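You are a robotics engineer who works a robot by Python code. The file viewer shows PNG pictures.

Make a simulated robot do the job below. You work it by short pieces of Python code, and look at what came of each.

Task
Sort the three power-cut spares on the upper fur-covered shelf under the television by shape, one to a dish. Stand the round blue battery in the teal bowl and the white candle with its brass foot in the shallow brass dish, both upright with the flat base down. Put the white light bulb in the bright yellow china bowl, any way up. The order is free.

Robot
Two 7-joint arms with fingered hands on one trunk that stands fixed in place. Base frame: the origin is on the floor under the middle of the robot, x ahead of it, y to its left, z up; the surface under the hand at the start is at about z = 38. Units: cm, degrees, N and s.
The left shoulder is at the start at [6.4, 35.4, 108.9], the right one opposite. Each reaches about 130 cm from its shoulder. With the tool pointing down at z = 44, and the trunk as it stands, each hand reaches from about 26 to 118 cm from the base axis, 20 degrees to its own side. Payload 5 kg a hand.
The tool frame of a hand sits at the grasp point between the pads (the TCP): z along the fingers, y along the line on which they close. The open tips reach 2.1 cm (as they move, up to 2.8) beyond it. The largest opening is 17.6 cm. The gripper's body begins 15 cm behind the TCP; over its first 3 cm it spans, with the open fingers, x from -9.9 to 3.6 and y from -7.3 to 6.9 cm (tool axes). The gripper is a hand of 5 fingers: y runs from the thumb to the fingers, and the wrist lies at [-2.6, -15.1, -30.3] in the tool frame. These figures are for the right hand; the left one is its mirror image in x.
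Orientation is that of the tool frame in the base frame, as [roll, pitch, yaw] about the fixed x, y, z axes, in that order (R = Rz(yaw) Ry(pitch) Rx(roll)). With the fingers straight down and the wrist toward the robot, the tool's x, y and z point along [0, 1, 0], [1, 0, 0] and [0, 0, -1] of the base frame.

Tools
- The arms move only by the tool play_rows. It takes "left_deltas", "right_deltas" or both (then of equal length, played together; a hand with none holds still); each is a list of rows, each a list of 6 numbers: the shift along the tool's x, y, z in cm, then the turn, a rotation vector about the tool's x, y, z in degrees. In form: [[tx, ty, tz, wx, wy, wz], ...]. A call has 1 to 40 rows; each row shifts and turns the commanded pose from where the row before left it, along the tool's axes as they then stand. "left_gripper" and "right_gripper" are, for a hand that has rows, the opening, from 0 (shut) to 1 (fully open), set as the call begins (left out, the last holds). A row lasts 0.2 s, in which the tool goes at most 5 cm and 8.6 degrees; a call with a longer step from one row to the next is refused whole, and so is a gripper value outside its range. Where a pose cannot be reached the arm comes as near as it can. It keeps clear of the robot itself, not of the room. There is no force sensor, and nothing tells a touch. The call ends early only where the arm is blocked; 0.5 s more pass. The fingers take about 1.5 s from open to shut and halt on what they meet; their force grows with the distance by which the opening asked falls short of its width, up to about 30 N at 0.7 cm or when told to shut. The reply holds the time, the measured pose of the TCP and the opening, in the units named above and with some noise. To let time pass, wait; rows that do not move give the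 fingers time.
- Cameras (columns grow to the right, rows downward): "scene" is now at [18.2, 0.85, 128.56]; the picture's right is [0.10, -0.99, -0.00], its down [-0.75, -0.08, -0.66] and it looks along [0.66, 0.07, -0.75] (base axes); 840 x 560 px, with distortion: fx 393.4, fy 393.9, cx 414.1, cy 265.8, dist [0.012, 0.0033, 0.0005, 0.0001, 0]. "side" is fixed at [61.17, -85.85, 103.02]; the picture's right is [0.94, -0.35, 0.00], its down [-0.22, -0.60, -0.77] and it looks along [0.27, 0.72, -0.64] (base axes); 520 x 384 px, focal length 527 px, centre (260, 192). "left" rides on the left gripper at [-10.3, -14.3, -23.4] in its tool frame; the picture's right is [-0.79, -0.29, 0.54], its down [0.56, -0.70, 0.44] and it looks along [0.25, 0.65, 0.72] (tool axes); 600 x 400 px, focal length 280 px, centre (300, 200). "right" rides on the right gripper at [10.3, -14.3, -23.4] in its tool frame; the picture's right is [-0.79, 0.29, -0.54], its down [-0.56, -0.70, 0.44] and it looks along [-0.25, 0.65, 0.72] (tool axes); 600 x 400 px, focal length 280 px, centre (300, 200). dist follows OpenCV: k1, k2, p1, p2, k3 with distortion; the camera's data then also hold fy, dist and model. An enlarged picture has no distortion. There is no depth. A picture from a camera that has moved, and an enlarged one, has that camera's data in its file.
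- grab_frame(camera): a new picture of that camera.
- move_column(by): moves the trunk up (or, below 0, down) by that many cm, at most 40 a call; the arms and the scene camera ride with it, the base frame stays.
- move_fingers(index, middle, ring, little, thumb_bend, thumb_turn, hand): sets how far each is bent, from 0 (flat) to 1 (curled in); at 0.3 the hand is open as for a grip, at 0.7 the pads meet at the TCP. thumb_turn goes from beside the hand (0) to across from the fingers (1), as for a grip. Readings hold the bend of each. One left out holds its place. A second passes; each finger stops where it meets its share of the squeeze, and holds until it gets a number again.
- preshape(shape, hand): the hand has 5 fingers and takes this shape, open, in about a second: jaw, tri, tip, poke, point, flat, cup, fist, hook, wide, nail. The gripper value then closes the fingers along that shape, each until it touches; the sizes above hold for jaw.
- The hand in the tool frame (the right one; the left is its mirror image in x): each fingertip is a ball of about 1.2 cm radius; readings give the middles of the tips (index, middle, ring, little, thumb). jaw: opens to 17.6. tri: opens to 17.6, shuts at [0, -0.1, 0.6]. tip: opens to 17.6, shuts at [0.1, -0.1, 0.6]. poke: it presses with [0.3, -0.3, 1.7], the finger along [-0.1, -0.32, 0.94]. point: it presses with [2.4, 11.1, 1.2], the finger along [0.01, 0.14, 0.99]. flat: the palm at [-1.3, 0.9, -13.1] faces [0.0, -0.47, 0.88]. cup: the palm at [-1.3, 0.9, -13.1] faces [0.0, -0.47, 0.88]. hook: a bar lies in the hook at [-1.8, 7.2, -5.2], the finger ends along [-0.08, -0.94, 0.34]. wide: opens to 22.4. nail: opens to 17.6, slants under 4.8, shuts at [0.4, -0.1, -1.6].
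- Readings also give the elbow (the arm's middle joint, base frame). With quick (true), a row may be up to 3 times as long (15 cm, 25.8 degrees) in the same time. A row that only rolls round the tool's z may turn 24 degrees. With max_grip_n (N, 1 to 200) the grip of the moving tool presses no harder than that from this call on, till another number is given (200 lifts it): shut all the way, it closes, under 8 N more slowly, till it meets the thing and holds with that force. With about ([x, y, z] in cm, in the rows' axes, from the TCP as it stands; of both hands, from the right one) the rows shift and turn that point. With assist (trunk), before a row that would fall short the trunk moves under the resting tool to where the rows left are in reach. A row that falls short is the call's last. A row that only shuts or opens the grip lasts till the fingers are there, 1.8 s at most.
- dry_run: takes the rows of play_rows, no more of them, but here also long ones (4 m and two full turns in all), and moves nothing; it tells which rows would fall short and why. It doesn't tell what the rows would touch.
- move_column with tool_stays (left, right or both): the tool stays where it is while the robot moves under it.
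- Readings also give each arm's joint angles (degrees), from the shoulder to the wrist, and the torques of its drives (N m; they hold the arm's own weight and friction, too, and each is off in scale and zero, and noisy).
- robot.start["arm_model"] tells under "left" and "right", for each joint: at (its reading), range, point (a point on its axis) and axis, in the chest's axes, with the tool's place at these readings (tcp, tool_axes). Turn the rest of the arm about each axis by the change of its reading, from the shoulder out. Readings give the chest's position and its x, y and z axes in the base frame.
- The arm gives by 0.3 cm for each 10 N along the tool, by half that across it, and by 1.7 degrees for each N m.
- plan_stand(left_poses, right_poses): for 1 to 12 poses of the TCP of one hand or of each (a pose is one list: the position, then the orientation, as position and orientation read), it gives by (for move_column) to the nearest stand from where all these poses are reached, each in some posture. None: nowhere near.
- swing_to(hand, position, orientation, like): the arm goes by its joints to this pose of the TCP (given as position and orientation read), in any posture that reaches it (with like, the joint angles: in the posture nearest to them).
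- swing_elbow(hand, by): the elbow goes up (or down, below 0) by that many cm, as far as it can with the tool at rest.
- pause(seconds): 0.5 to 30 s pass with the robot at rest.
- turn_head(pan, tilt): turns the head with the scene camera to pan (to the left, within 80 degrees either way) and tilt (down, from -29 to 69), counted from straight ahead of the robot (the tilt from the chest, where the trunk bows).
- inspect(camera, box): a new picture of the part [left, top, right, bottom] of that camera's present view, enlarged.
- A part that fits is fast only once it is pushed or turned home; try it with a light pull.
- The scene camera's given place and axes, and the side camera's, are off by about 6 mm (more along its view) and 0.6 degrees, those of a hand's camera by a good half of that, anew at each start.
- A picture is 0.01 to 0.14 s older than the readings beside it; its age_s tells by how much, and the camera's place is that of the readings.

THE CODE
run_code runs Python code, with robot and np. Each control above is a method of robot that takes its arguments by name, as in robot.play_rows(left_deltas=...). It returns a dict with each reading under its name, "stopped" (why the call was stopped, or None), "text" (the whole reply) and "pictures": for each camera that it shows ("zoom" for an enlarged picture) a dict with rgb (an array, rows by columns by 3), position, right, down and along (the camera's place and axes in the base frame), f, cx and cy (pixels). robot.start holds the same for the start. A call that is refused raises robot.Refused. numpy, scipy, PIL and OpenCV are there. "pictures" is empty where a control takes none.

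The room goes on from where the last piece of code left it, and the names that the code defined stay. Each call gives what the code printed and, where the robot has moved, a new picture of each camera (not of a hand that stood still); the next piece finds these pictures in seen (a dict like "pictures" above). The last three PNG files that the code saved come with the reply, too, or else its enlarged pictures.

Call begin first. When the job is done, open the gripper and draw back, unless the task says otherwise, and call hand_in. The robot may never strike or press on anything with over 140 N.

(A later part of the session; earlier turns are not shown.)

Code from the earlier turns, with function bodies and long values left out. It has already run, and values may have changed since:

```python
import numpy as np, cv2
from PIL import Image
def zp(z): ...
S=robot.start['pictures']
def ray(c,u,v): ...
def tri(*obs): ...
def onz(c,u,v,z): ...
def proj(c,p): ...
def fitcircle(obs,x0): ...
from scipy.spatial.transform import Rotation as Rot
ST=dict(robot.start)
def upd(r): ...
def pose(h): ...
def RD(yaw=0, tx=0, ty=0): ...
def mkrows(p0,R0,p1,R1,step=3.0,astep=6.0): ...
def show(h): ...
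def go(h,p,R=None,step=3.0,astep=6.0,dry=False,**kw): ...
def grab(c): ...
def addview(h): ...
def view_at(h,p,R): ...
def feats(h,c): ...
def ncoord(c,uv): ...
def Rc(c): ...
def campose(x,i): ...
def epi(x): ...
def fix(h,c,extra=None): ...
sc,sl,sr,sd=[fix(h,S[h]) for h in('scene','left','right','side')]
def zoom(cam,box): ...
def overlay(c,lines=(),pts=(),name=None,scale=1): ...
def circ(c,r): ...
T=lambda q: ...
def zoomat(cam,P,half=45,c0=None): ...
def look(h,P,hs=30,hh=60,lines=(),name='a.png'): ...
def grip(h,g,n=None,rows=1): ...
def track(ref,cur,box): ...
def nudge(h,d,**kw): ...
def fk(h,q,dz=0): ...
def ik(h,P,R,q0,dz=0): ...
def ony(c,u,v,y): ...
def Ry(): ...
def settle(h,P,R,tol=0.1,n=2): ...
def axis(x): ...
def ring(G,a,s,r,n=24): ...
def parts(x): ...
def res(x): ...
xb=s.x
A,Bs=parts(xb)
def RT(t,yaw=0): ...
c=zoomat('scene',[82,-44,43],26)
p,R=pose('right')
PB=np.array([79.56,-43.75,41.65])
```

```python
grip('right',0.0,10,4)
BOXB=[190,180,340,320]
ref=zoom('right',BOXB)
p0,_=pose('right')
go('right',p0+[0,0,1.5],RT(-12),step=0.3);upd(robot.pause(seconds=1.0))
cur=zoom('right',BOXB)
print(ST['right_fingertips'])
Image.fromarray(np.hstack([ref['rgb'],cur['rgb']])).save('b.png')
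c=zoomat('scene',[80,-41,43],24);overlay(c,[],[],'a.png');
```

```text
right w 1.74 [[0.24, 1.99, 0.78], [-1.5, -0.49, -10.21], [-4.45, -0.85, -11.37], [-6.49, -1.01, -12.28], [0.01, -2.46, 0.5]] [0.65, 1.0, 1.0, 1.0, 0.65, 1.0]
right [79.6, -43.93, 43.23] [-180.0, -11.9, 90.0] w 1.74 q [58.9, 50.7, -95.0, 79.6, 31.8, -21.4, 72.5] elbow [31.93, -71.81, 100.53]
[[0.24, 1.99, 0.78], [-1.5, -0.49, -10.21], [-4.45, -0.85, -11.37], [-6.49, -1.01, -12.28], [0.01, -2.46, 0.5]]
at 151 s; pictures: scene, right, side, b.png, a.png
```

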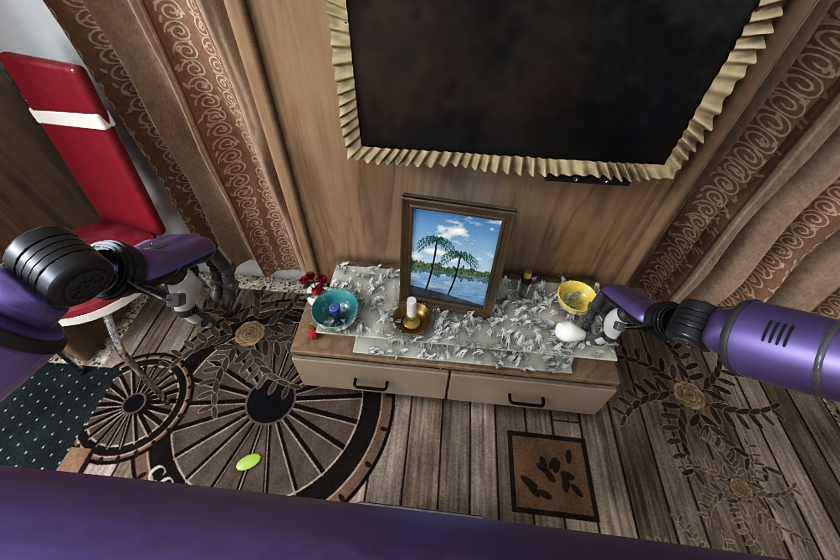

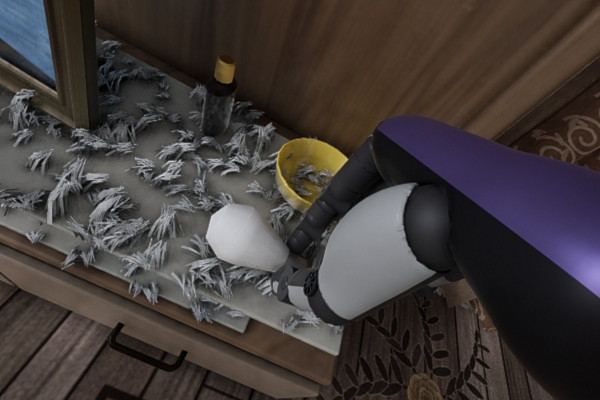

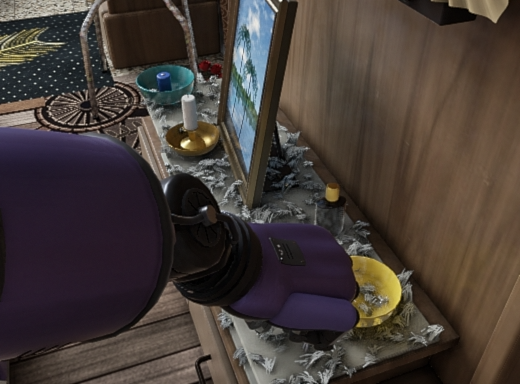

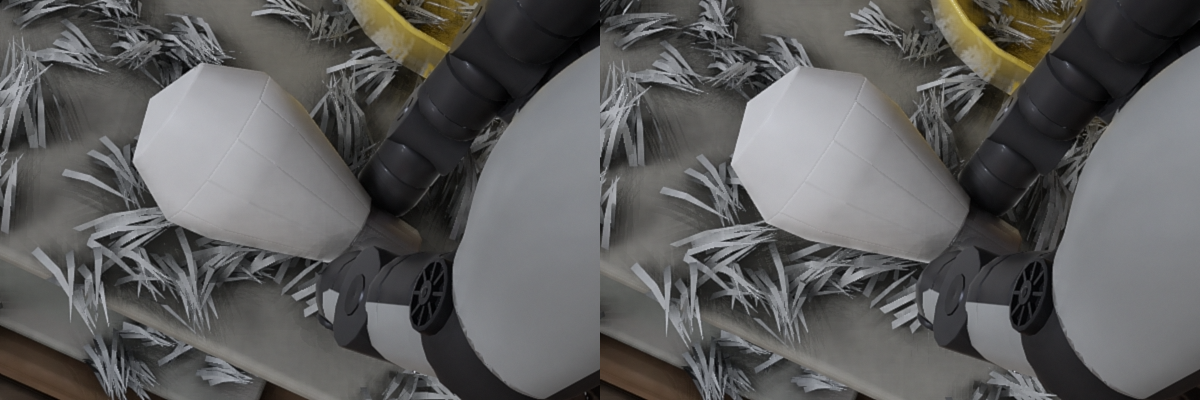

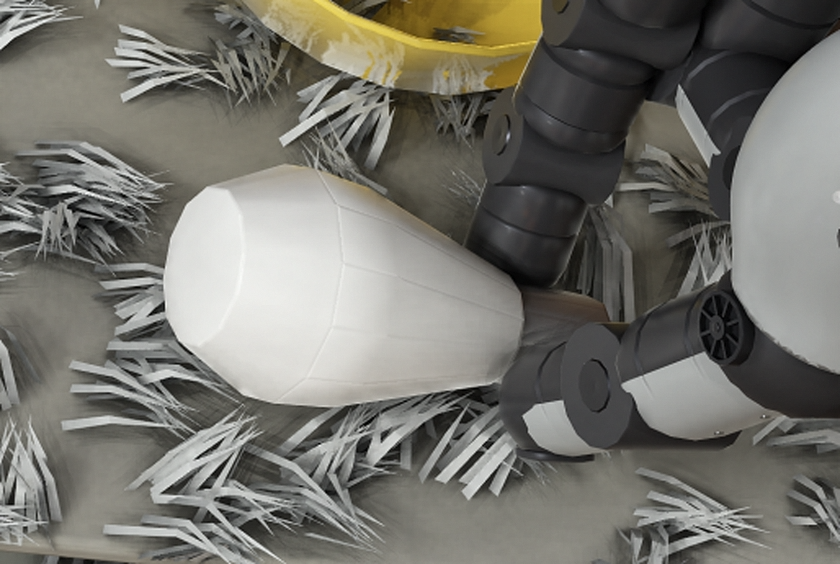

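```python
Ppick=np.array([79.62,-43.81,41.64]);Rpick=RT(-11.8)
toT=lambda q:Rpick.inv().apply(np.array(q)+[-0.17,0.03,0]-Ppick)
BR=[[toT(q) for q in rr] for rr in A+Bs]
Gt=toT(xb[:3]+axis(xb)*(-1.2));print('globe in tool',Gt)
def bulb_lines(): 
    p,R=pose('right');return [[p+R.apply(q) for q in rr] for rr in BR]
TL=25
Rp=RT(TL)
go('right',np.array([79.4,-38,44.3])-Rp.apply(Gt),Rp,step=0.7,astep=3)
go('right',np.array([79.4,-39,49])-Rp.apply(Gt),Rp,step=1.0);upd(robot.pause(seconds=0.5))
cur=zoom('right',BOXB);print(track(ref,cur,(170,100,300,200)),ST['right_fingertips'][0],ST['right_fingertips'][4])
Image.fromarray(np.hstack([ref['rgb'],overlay(cur,bulb_lines())])).save('b.png')
GT=np.array([92.68,-42.4,42.7])
print('final tcp',GT-Rp.apply(Gt))
go('right',GT+[0,0,6.3]-Rp.apply(Gt),Rp,dry=True)
```

```text
globe in tool [ 6.14738672 -0.28255127  0.8298848 ]
right [79.72, -43.26, 47.6] [-179.6, 24.9, 90.5] w 1.69 q [64.6, 39.6, -99.6, 87.8, 16.3, -67.0, 70.4] elbow [39.03, -64.33, 99.97]
right [79.68, -44.13, 52.27] [179.8, 25.1, 89.8] w 1.68 q [67.2, 42.6, -98.9, 93.2, 17.9, -70.0, 69.1] elbow [38.86, -66.64, 102.44]
(7, -5, 0.92) [0.24, 1.99, 0.78] [0.08, -2.51, 0.47]
final tcp [ 92.96255127 -47.62069999  46.05012895]
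every row is in reach
right fingertips at the last pose, as now bent (base frame): [[94.9, -47.8, 51.5], [92.5, -44.7, 62.2], [92.1, -46.8, 64.5], [91.9, -48.3, 66.2], [90.4, -47.7, 51.8]]
at 157 s; pictures: scene, right, side, b.png
```

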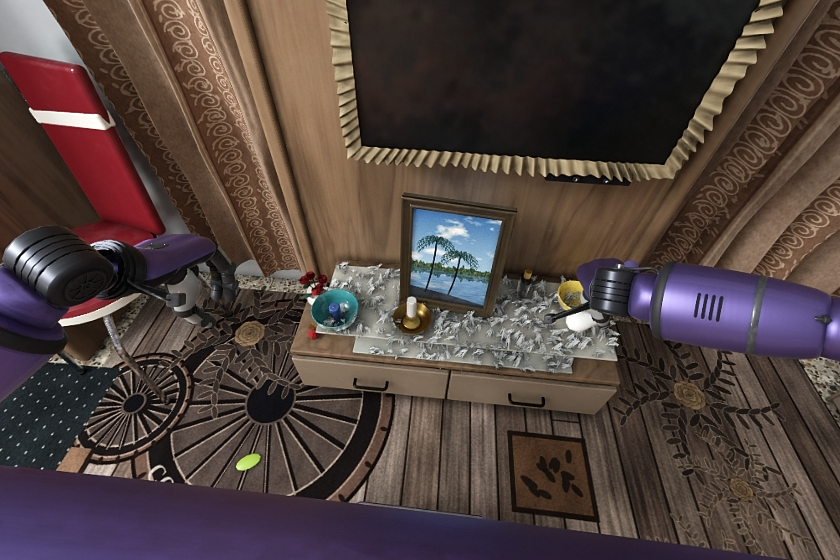

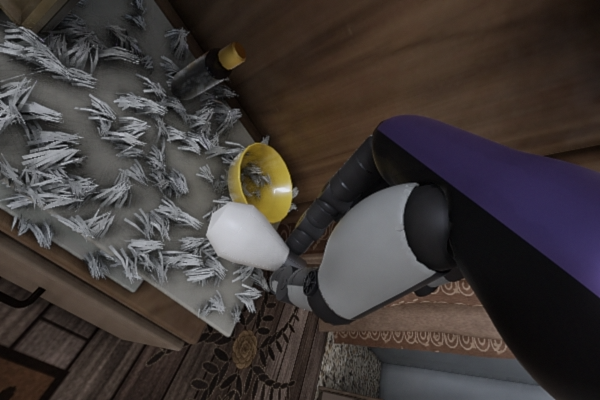

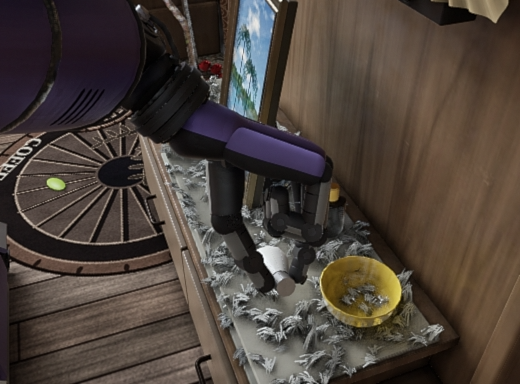

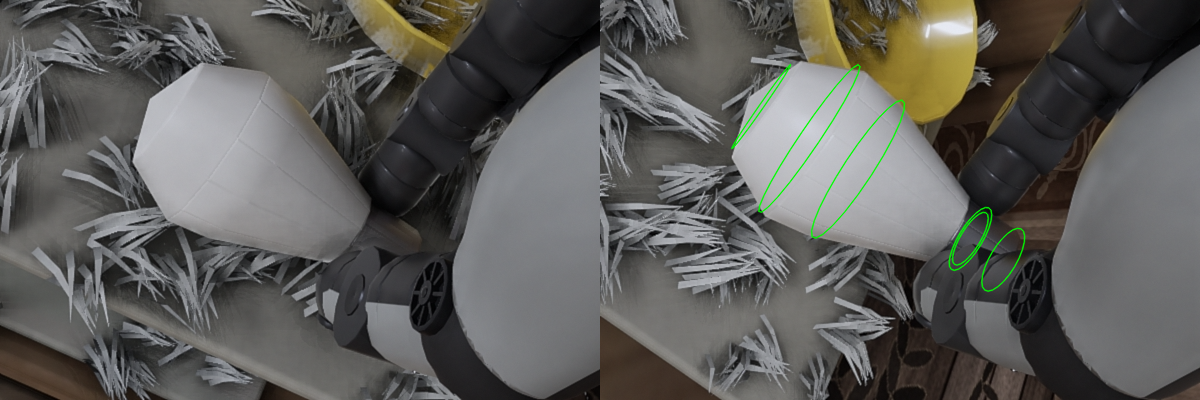

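```python
go('right',GT+[0,0,6.3]-Rp.apply(Gt),Rp,step=1.3);upd(robot.pause(seconds=0.5))
go('right',GT+[0,0,1.3]-Rp.apply(Gt),Rp,step=0.7);upd(robot.pause(seconds=0.6));show('right')
a,b=look('right',[92.7,-44,43.5],hs=62,hh=75,lines=[circ([92.68,-43.02,43.49],5.95)]+bulb_lines())
```

```text
right [92.96, -47.57, 52.32] [-179.5, 24.7, 89.9] w 1.66 q [70.7, 34.5, -97.6, 69.9, 27.0, -57.1, 58.0] elbow [43.63, -60.63, 102.7]
right [93.01, -47.6, 47.33] [179.9, 25.3, 90.2] w 1.69 q [67.0, 31.7, -97.2, 64.2, 23.4, -53.5, 59.6] elbow [43.14, -58.56, 99.74]
right [92.99, -47.62, 47.29] [179.9, 25.2, 90.3] w 1.69 q [67.0, 31.8, -97.2, 64.3, 23.4, -53.5, 59.6] elbow [43.14, -58.56, 99.74]
tips [[94.98, -47.72, 46.49], [92.47, -44.63, 57.17], [90.51, -47.8, 46.83]]
at 163 s; pictures: scene, right, side, a.png
```

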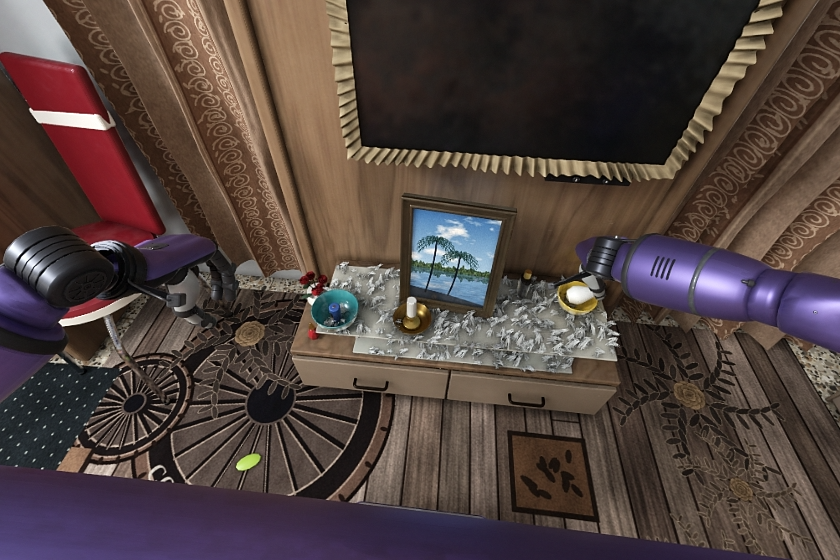

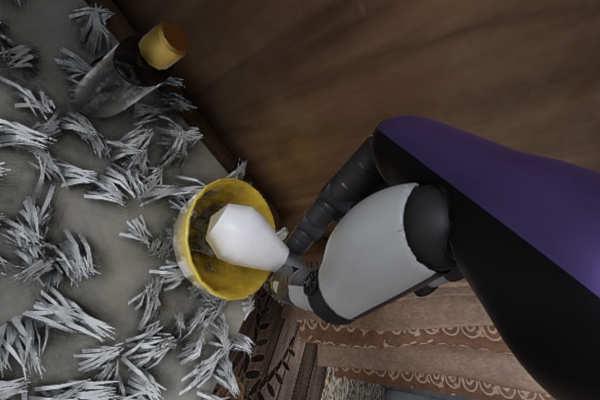

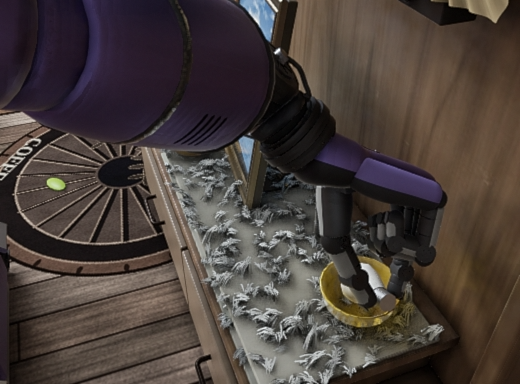

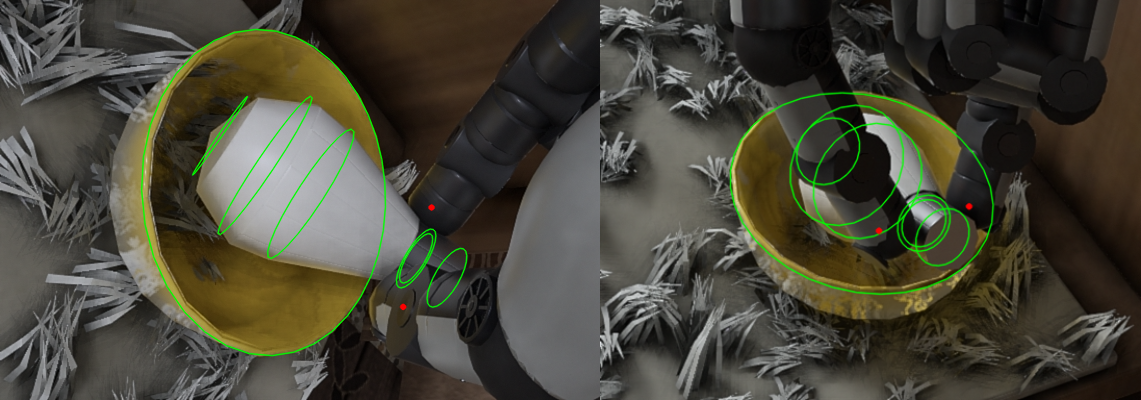

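```python
def edge(c):
    g=cv2.cvtColor(c['rgb'],cv2.COLOR_RGB2HSV);m=((g[...,1]<45)&(g[...,2]>105)).astype(np.uint8)
    m=cv2.morphologyEx(m,cv2.MORPH_OPEN,np.ones((9,9),np.uint8));n,l=cv2.connectedComponents(m);m=l==l[160,240]
    ys,xs=np.nonzero(m);return round(xs.mean(),1),round(ys.mean(),1),xs.min()
ref=zoom('right',BOXB);t0=np.array(ST['right_joint torques']);print(edge(ref))
for i in range(7):
    nudge('right',[0,0,-0.22])
    cur=zoom('right',BOXB);t=track(ref,cur,(160,90,300,215));tq=np.array(ST['right_joint torques'])-t0
    print(ST['right_position'],t,edge(cur),tq.round(2))
    if np.hypot(t[0],t[1])>=4: break
Image.fromarray(np.hstack([ref['rgb'],cur['rgb']])).save('b.png')
a,b=look('right',[92.7,-44,43.5],hs=62,hh=75,lines=[circ([92.68,-43.02,43.49],5.95)])
```

```text
(np.float64(249.7), np.float64(166.8), np.int64(141))
[93.09, -47.67, 47.16] (0, 0, 1.0) (np.float64(250.6), np.float64(166.8), np.int64(144)) [ 1.26 -1.44  1.17  2.65 -0.34  0.24 -0.08]
[92.9, -47.83, 46.82] (1, -1, 0.99) (np.float64(251.8), np.float64(167.0), np.int64(145)) [ 0.11 -1.47  0.47  0.33 -0.38  0.18 -0.01]
[92.9, -47.73, 46.6] (2, -3, 0.98) (np.float64(251.9), np.float64(165.0), np.int64(147)) [ 1.02  0.48  0.12  0.51 -0.18  0.04 -0.01]
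[93.01, -47.7, 46.33] (3, -4, 0.98) (np.float64(254.2), np.float64(165.6), np.int64(148)) [ 0.86 -1.6  -0.79 -0.83 -0.3   0.08  0.02]
tips [[95.0, -47.81, 45.52], [92.51, -44.71, 56.21], [90.52, -47.8, 45.79]]
at 165 s; pictures: scene, right, side, b.png, a.png
```

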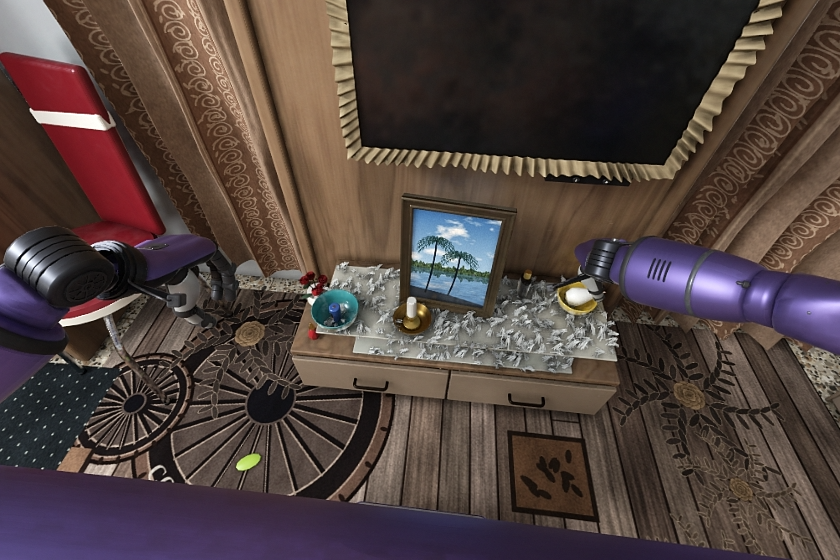

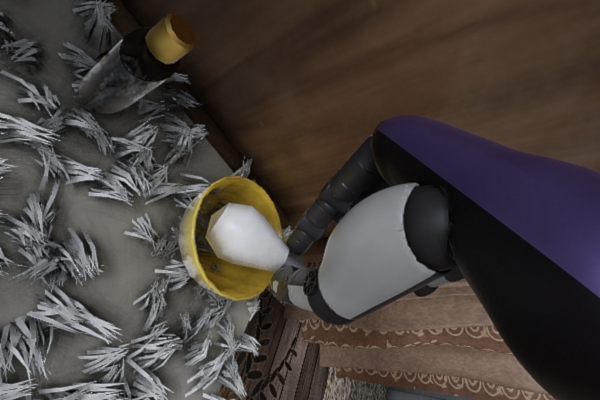

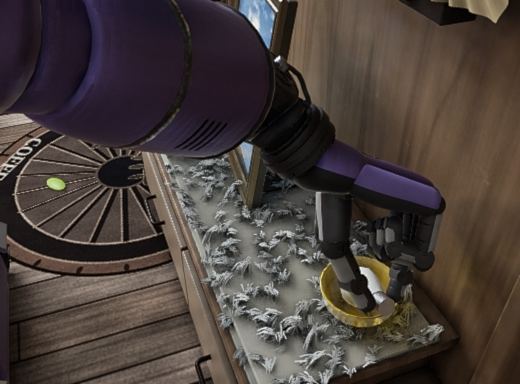

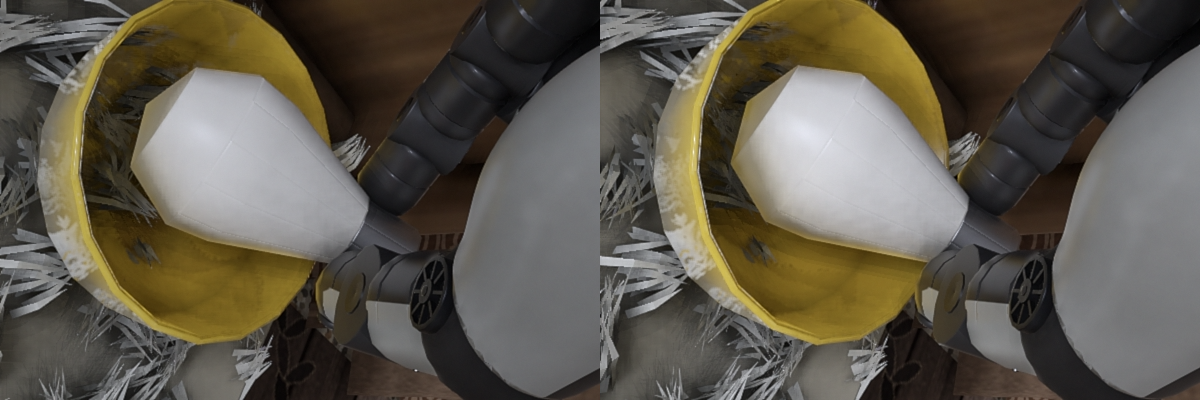

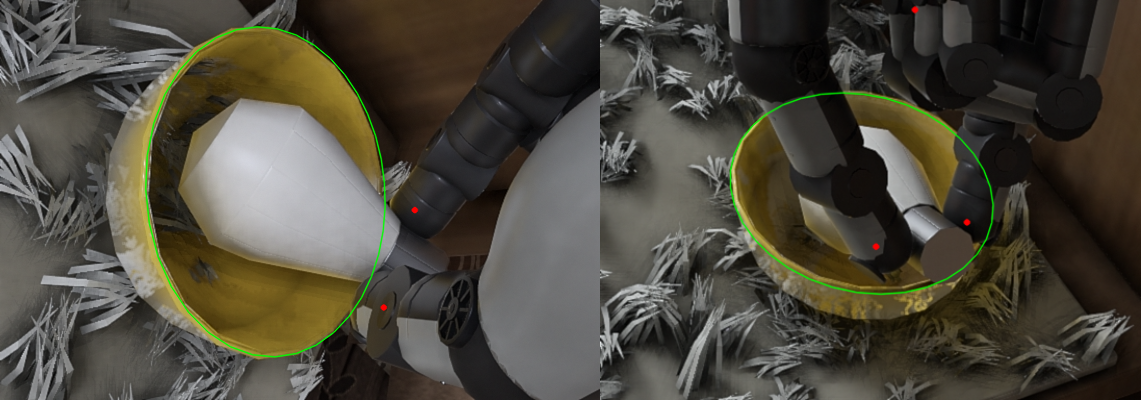

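```python
grip('right',0.0,5,2)
for i in range(3):
    nudge('right',[0,-0.05,-0.21])
    cur=zoom('right',BOXB);t=track(ref,cur,(160,90,300,215));tq=np.array(ST['right_joint torques'])-t0
    print(ST['right_position'],t,edge(cur),tq.round(2))
Image.fromarray(np.hstack([ref['rgb'],cur['rgb']])).save('b.png')
a,b=look('right',[92.7,-44,43.5],hs=62,hh=75,lines=[circ([92.68,-43.02,43.49],5.95)])
```

```text
right w 1.61 [[0.21, 2.06, 0.8], [-1.43, -0.39, -10.26], [-4.45, -0.85, -11.37], [-6.49, -1.01, -12.28], [0.15, -2.49, 0.53]] [0.65, 1.0, 1.0, 1.0, 0.65, 1.0]
[92.95, -47.76, 46.26] (6, -8, 0.93) (np.float64(255.7), np.float64(162.2), np.int64(152)) [ 0.74 -3.    0.83  0.32 -0.34 -0.07 -0.02]
[92.92, -47.75, 46.06] (7, -7, 0.93) (np.float64(255.9), np.float64(162.7), np.int64(153)) [ 1.01 -1.64  0.1   1.04 -0.32 -0.05  0.06]
[92.94, -47.99, 45.79] (9, -9, 0.93) (np.float64(258.6), np.float64(162.2), np.int64(156)) [-0.05 -0.69 -0.98  0.47 -0.03  0.07 -0.1 ]
tips [[95.0, -48.13, 44.98], [92.44, -45.09, 55.55], [90.45, -48.09, 45.25]]
at 168 s; pictures: scene, right, side, b.png, a.png
```

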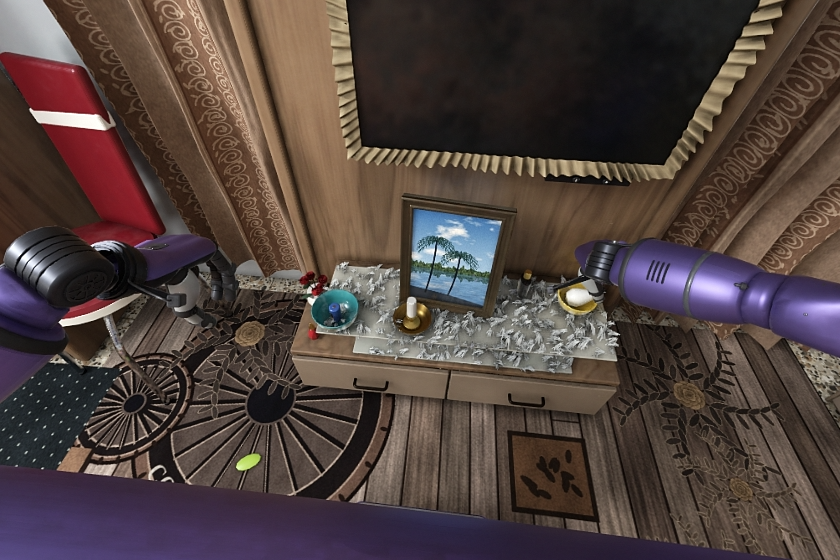

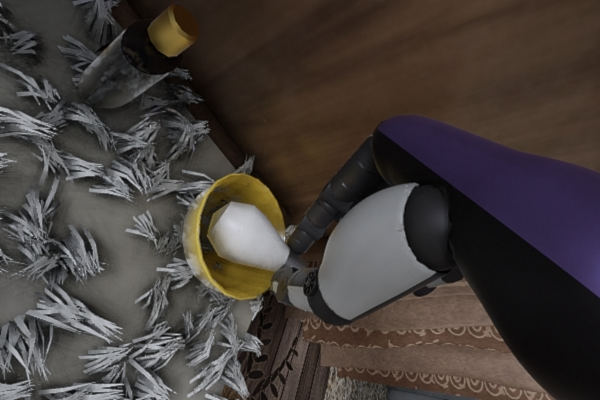

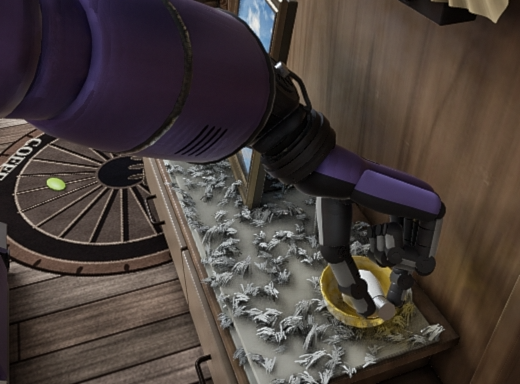

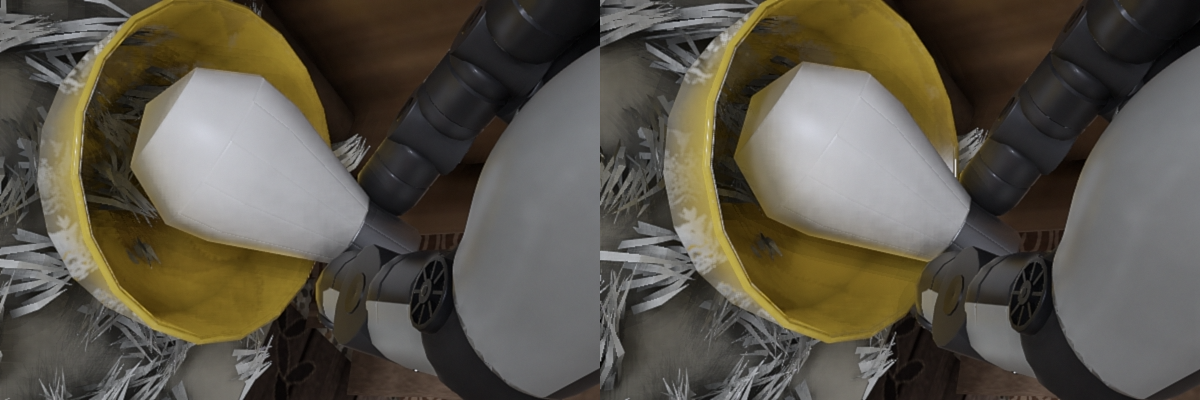

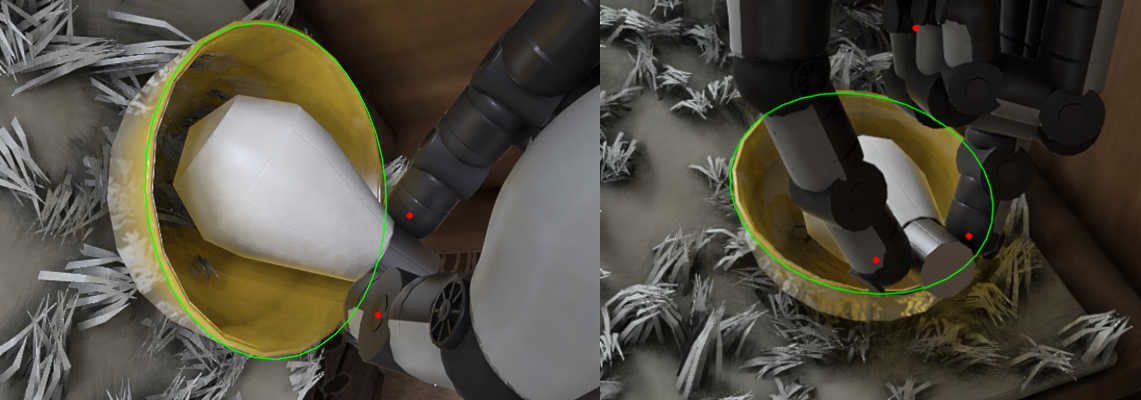

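```python
nudge('right',[0,0.1,-0.1])
grip('right',0.0,2,3)
grip('right',0.0,1,3)
grip('right',0.15,None,4)
grip('right',0.22,None,4);upd(robot.pause(seconds=1.0))
a,b=look('right',[92.7,-44,43.5],hs=62,hh=75,lines=[circ([92.68,-43.02,43.49],5.95)])
```

```text
right w 1.84 [[0.21, 2.06, 0.8], [-1.48, -0.65, -9.16], [-4.38, -1.03, -10.58], [-6.33, -1.33, -11.55], [0.0, -2.44, 0.45]] [0.65, 0.97, 0.98, 0.99, 0.65, 1.0]
right w 1.96 [[0.09, 2.02, 0.68], [-1.53, -0.61, -8.68], [-4.36, -1.03, -10.01], [-6.33, -1.4, -11.22], [-0.01, -2.6, 0.51]] [0.65, 0.95, 0.97, 0.98, 0.65, 1.0]
right w 2.46 [[0.06, 2.56, 0.7], [-1.52, -0.56, -8.33], [-4.43, -1.23, -9.71], [-6.27, -1.41, -10.87], [-0.02, -2.7, 0.47]] [0.63, 0.93, 0.95, 0.96, 0.64, 1.0]
right w 3.39 [[0.05, 3.06, 0.72], [-1.56, -0.64, -8.19], [-4.43, -1.23, -9.71], [-6.27, -1.41, -10.87], [-0.03, -3.24, 0.48]] [0.61, 0.93, 0.95, 0.96, 0.62, 1.0]
tips [[95.94, -47.97, 45.07], [92.22, -45.65, 53.81], [89.64, -47.97, 45.31]]
at 179 s; pictures: scene, right, side, a.png
```

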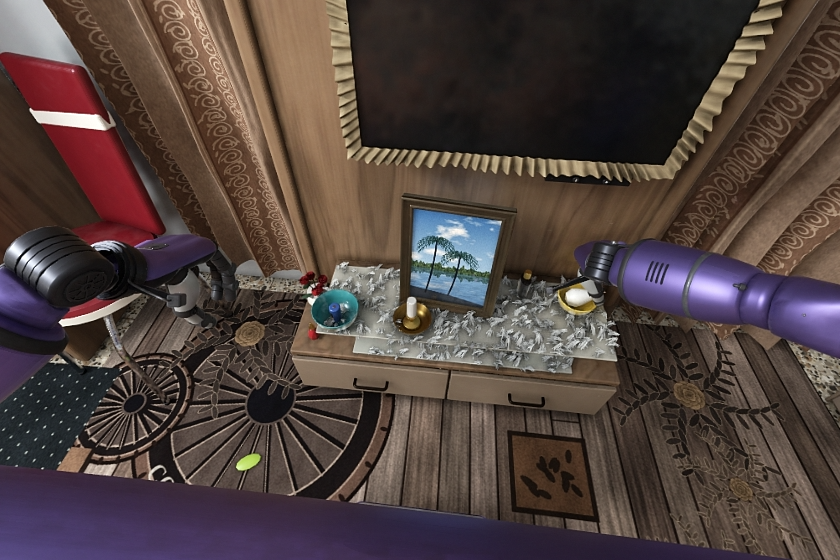

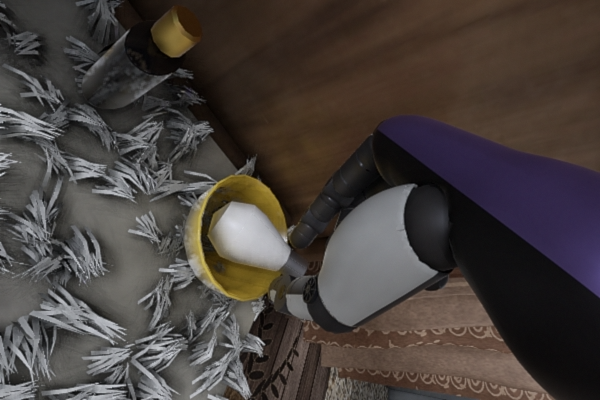

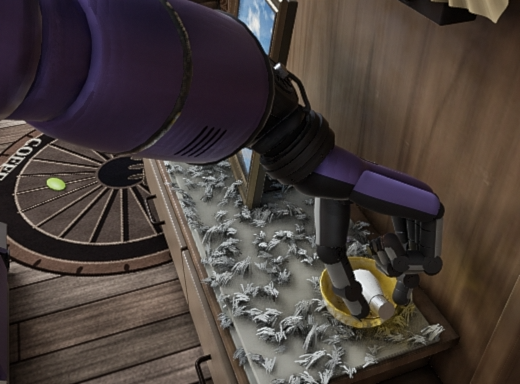

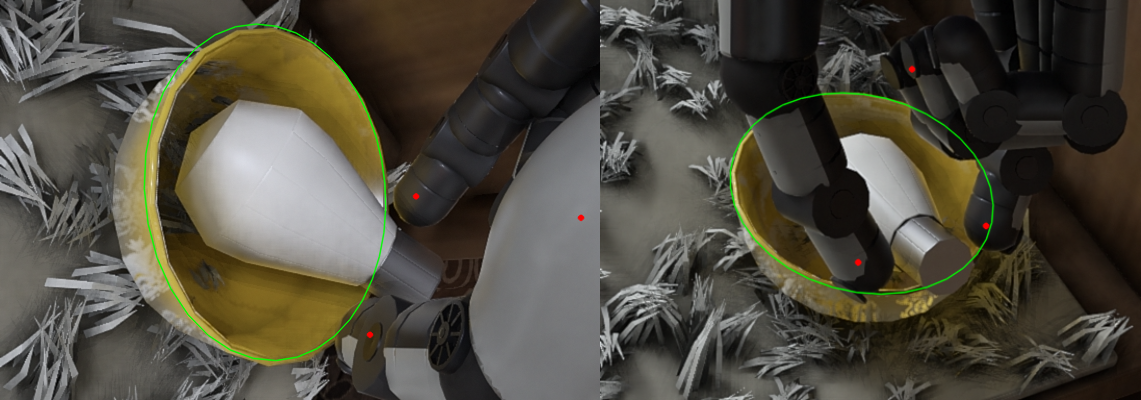

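```python
p,R=pose('right')
go('right',p+[0,0,3.5],Rp,step=0.7)
go('right',p+[-1,0,8],Rp,step=1.5)
go('right',[78,-54,56],RD(0));upd(robot.pause(seconds=0.6))
f1=zoomat('right',[92.7,-43.5,42],50)
go('right',[55,-50,60],RD(0))
upd(robot.preshape(shape='jaw',hand='right'));upd(robot.preshape(shape='jaw',hand='left'))
grip('right',1.0,None,3);grip('left',1.0,None,3)
e0=zoomat('scene',[92.7,-43.5,42],24)
upd(robot.pause(seconds=8))
e1=zoomat('scene',[92.7,-43.5,42],24)
print('bulb drift',track(e0,e1,(330,200,520,360)))
e2=zoomat('side',[92.7,-43.5,42],50,sd);e3=zoom('side',[120,50,260,170])
rs=lambda im,h=400:cv2.resize(im,(int(im.shape[1]*h/im.shape[0]),h))
Image.fromarray(np.hstack([overlay(f1,[circ([92.68,-43.02,43.49],5.95)]),rs(e1['rgb'])])).save('a.png')
Image.fromarray(np.hstack([rs(overlay(e2,[circ([92.68,-43.02,43.49],5.95)])),rs(e3['rgb'])])).save('b.png')
s0=cv2.absdiff(grab('side')['rgb'],S['side']['rgb'])
f2=zoom('scene',[285,255,445,350]);Image.fromarray(f2['rgb']).save('c.png')
```

```text
right [92.88, -47.69, 49.33] [-179.9, 25.0, 89.9] w 3.4 q [68.1, 33.0, -96.8, 66.7, 24.4, -55.1, 59.0] elbow [43.11, -59.43, 101.06]
right [92.0, -47.81, 53.57] [-180.0, 25.0, 89.8] w 3.4 q [70.7, 36.5, -96.8, 73.9, 25.6, -59.0, 58.6] elbow [42.49, -62.16, 103.45]
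right [77.95, -53.91, 56.14] [179.5, -0.3, 90.4] w 3.37 q [65.4, 63.1, -92.1, 95.2, 35.5, -36.6, 61.3] elbow [26.59, -78.19, 108.33]
right [55.21, -49.9, 59.96] [179.1, 0.3, 89.6] w 3.41 q [54.3, 79.9, -91.8, 127.6, 11.7, -48.6, 82.6] elbow [13.5, -83.74, 112.74]
right w 17.48 [[1.12, 9.69, 0.77], [-1.94, 10.05, 0.7], [-4.87, 10.05, -0.02], [-7.48, 9.69, -3.16], [0.08, -10.2, 0.31]] [0.31, 0.3, 0.3, 0.31, 0.3, 0.97]
left w 16.89 [[-1.11, 10.03, 0.58], [1.88, 10.12, 0.71], [4.84, 10.07, -0.04], [7.54, 9.8, -3.16], [0.01, -10.11, 0.48]] [0.3, 0.3, 0.3, 0.3, 0.33, 0.97]
bulb drift (0, 0, 1.0)
at 199 s; pictures: scene, right, left, side, a.png, b.png, c.png
```

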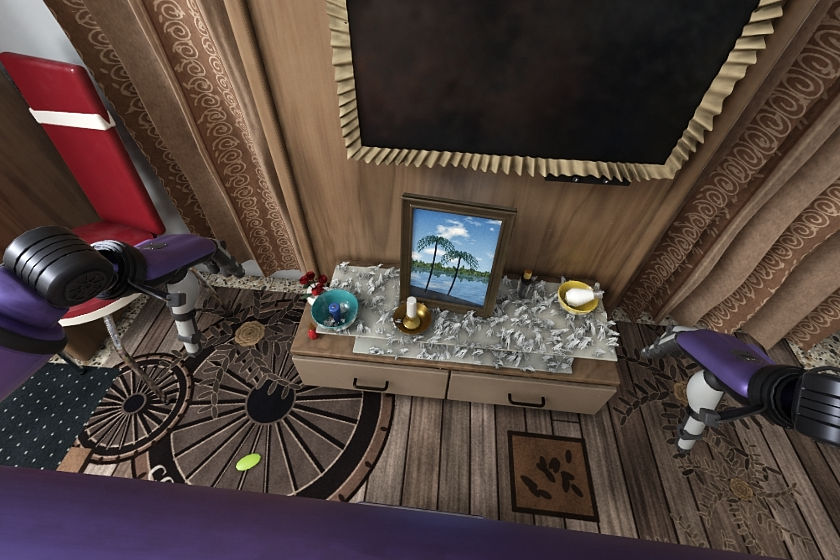

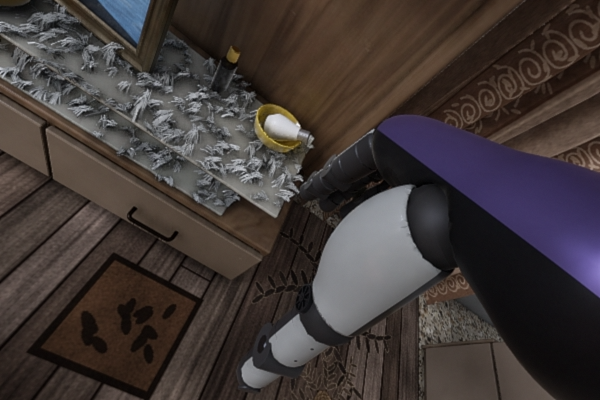

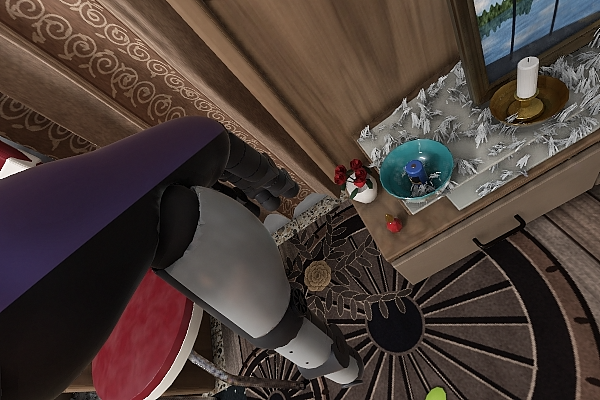

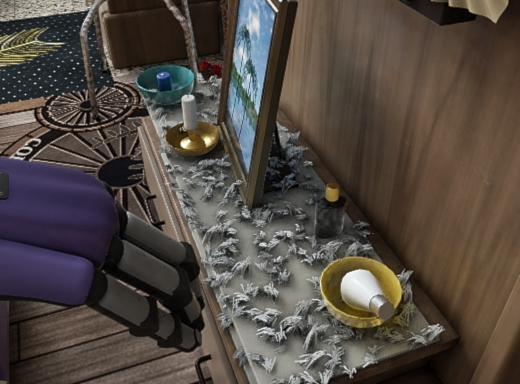

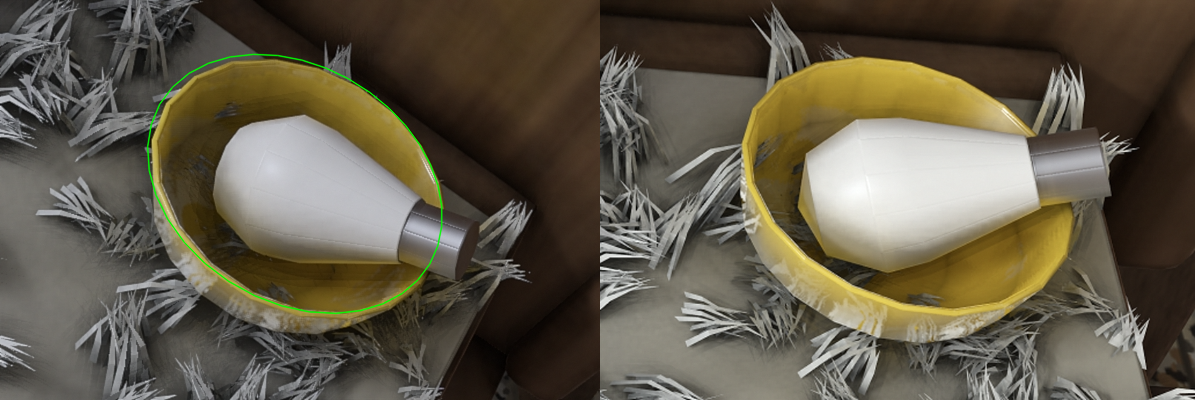

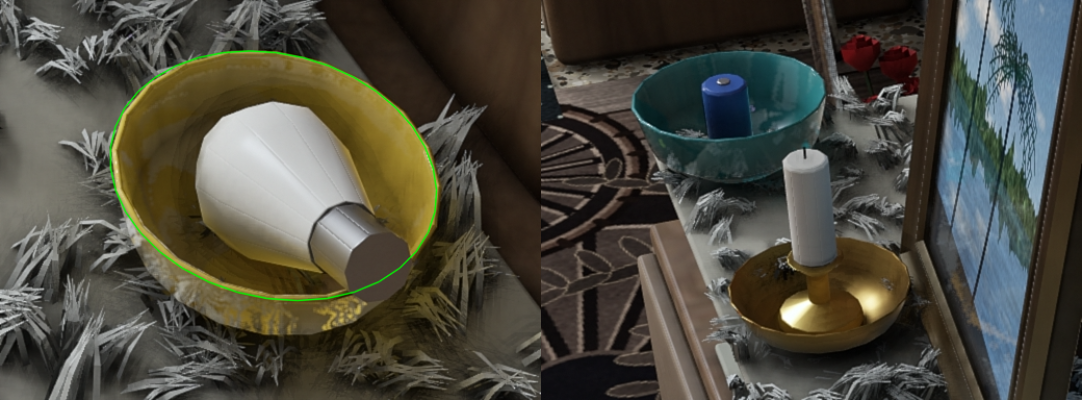

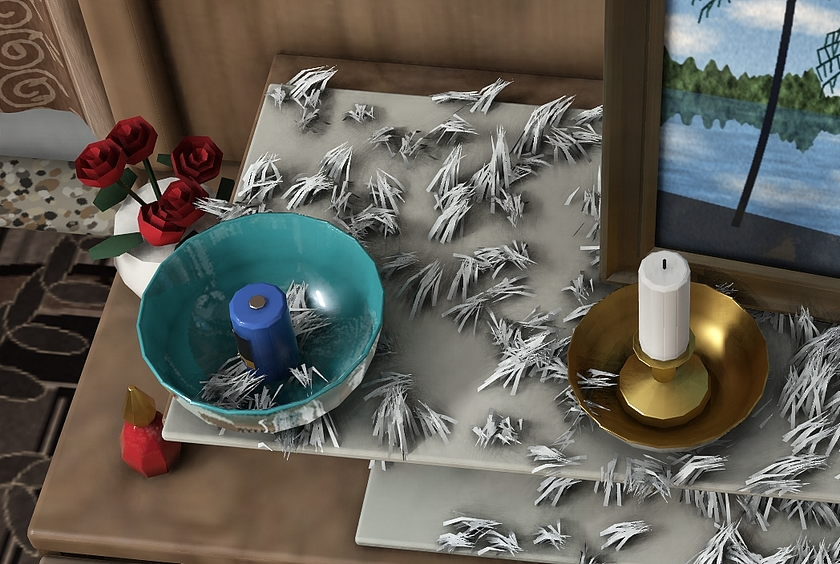

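```python
s=e3['rgb'].shape[0]/400
print('battery top',tri((f2,257,301),(e3,(723-541)*s,82*s)))
print('candle top',tri((f2,664,266),(e3,(805-541)*s,157*s)))
l1=zoom('left',[370,40,590,215])
ln=[circ([79.25,30.05,45.15],1.55),circ([79.25,30.05,39.7],1.55),circ([80.0,7.05,51.0],1.4),circ([80.0,7.05,39.75],2.7)]
Image.fromarray(np.hstack([rs(overlay(f2,ln),480),rs(overlay(l1,ln),480)])).save('a.png')
show('left');show('right')
```

```text
battery top (array([79.22, 30.  , 45.45]), [0.07, 0.07])
candle top (array([80.  ,  7.18, 51.12]), [0.05, 0.05])
left [60.03, 47.9, 69.89] [179.9, 0.1, 90.0] w 16.89 q [-0.3, 48.4, -3.6, 130.5, 31.1, -76.5, 32.3] elbow [4.62, 72.59, 87.37]
right [55.12, -49.92, 59.89] [179.8, 0.1, 89.7] w 17.48 q [54.8, 79.9, -91.8, 127.3, 13.4, -48.3, 81.3] elbow [13.67, -83.87, 112.89]
at 201 s; pictures: a.png
```

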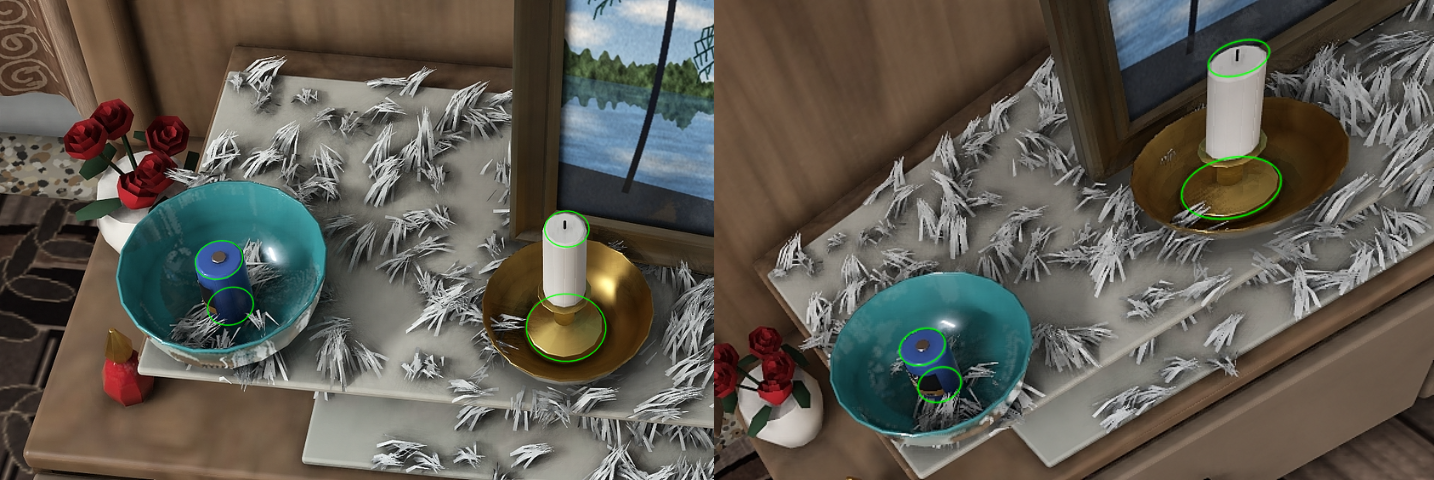

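Request:
hand_in()

```text
Handed in.
```

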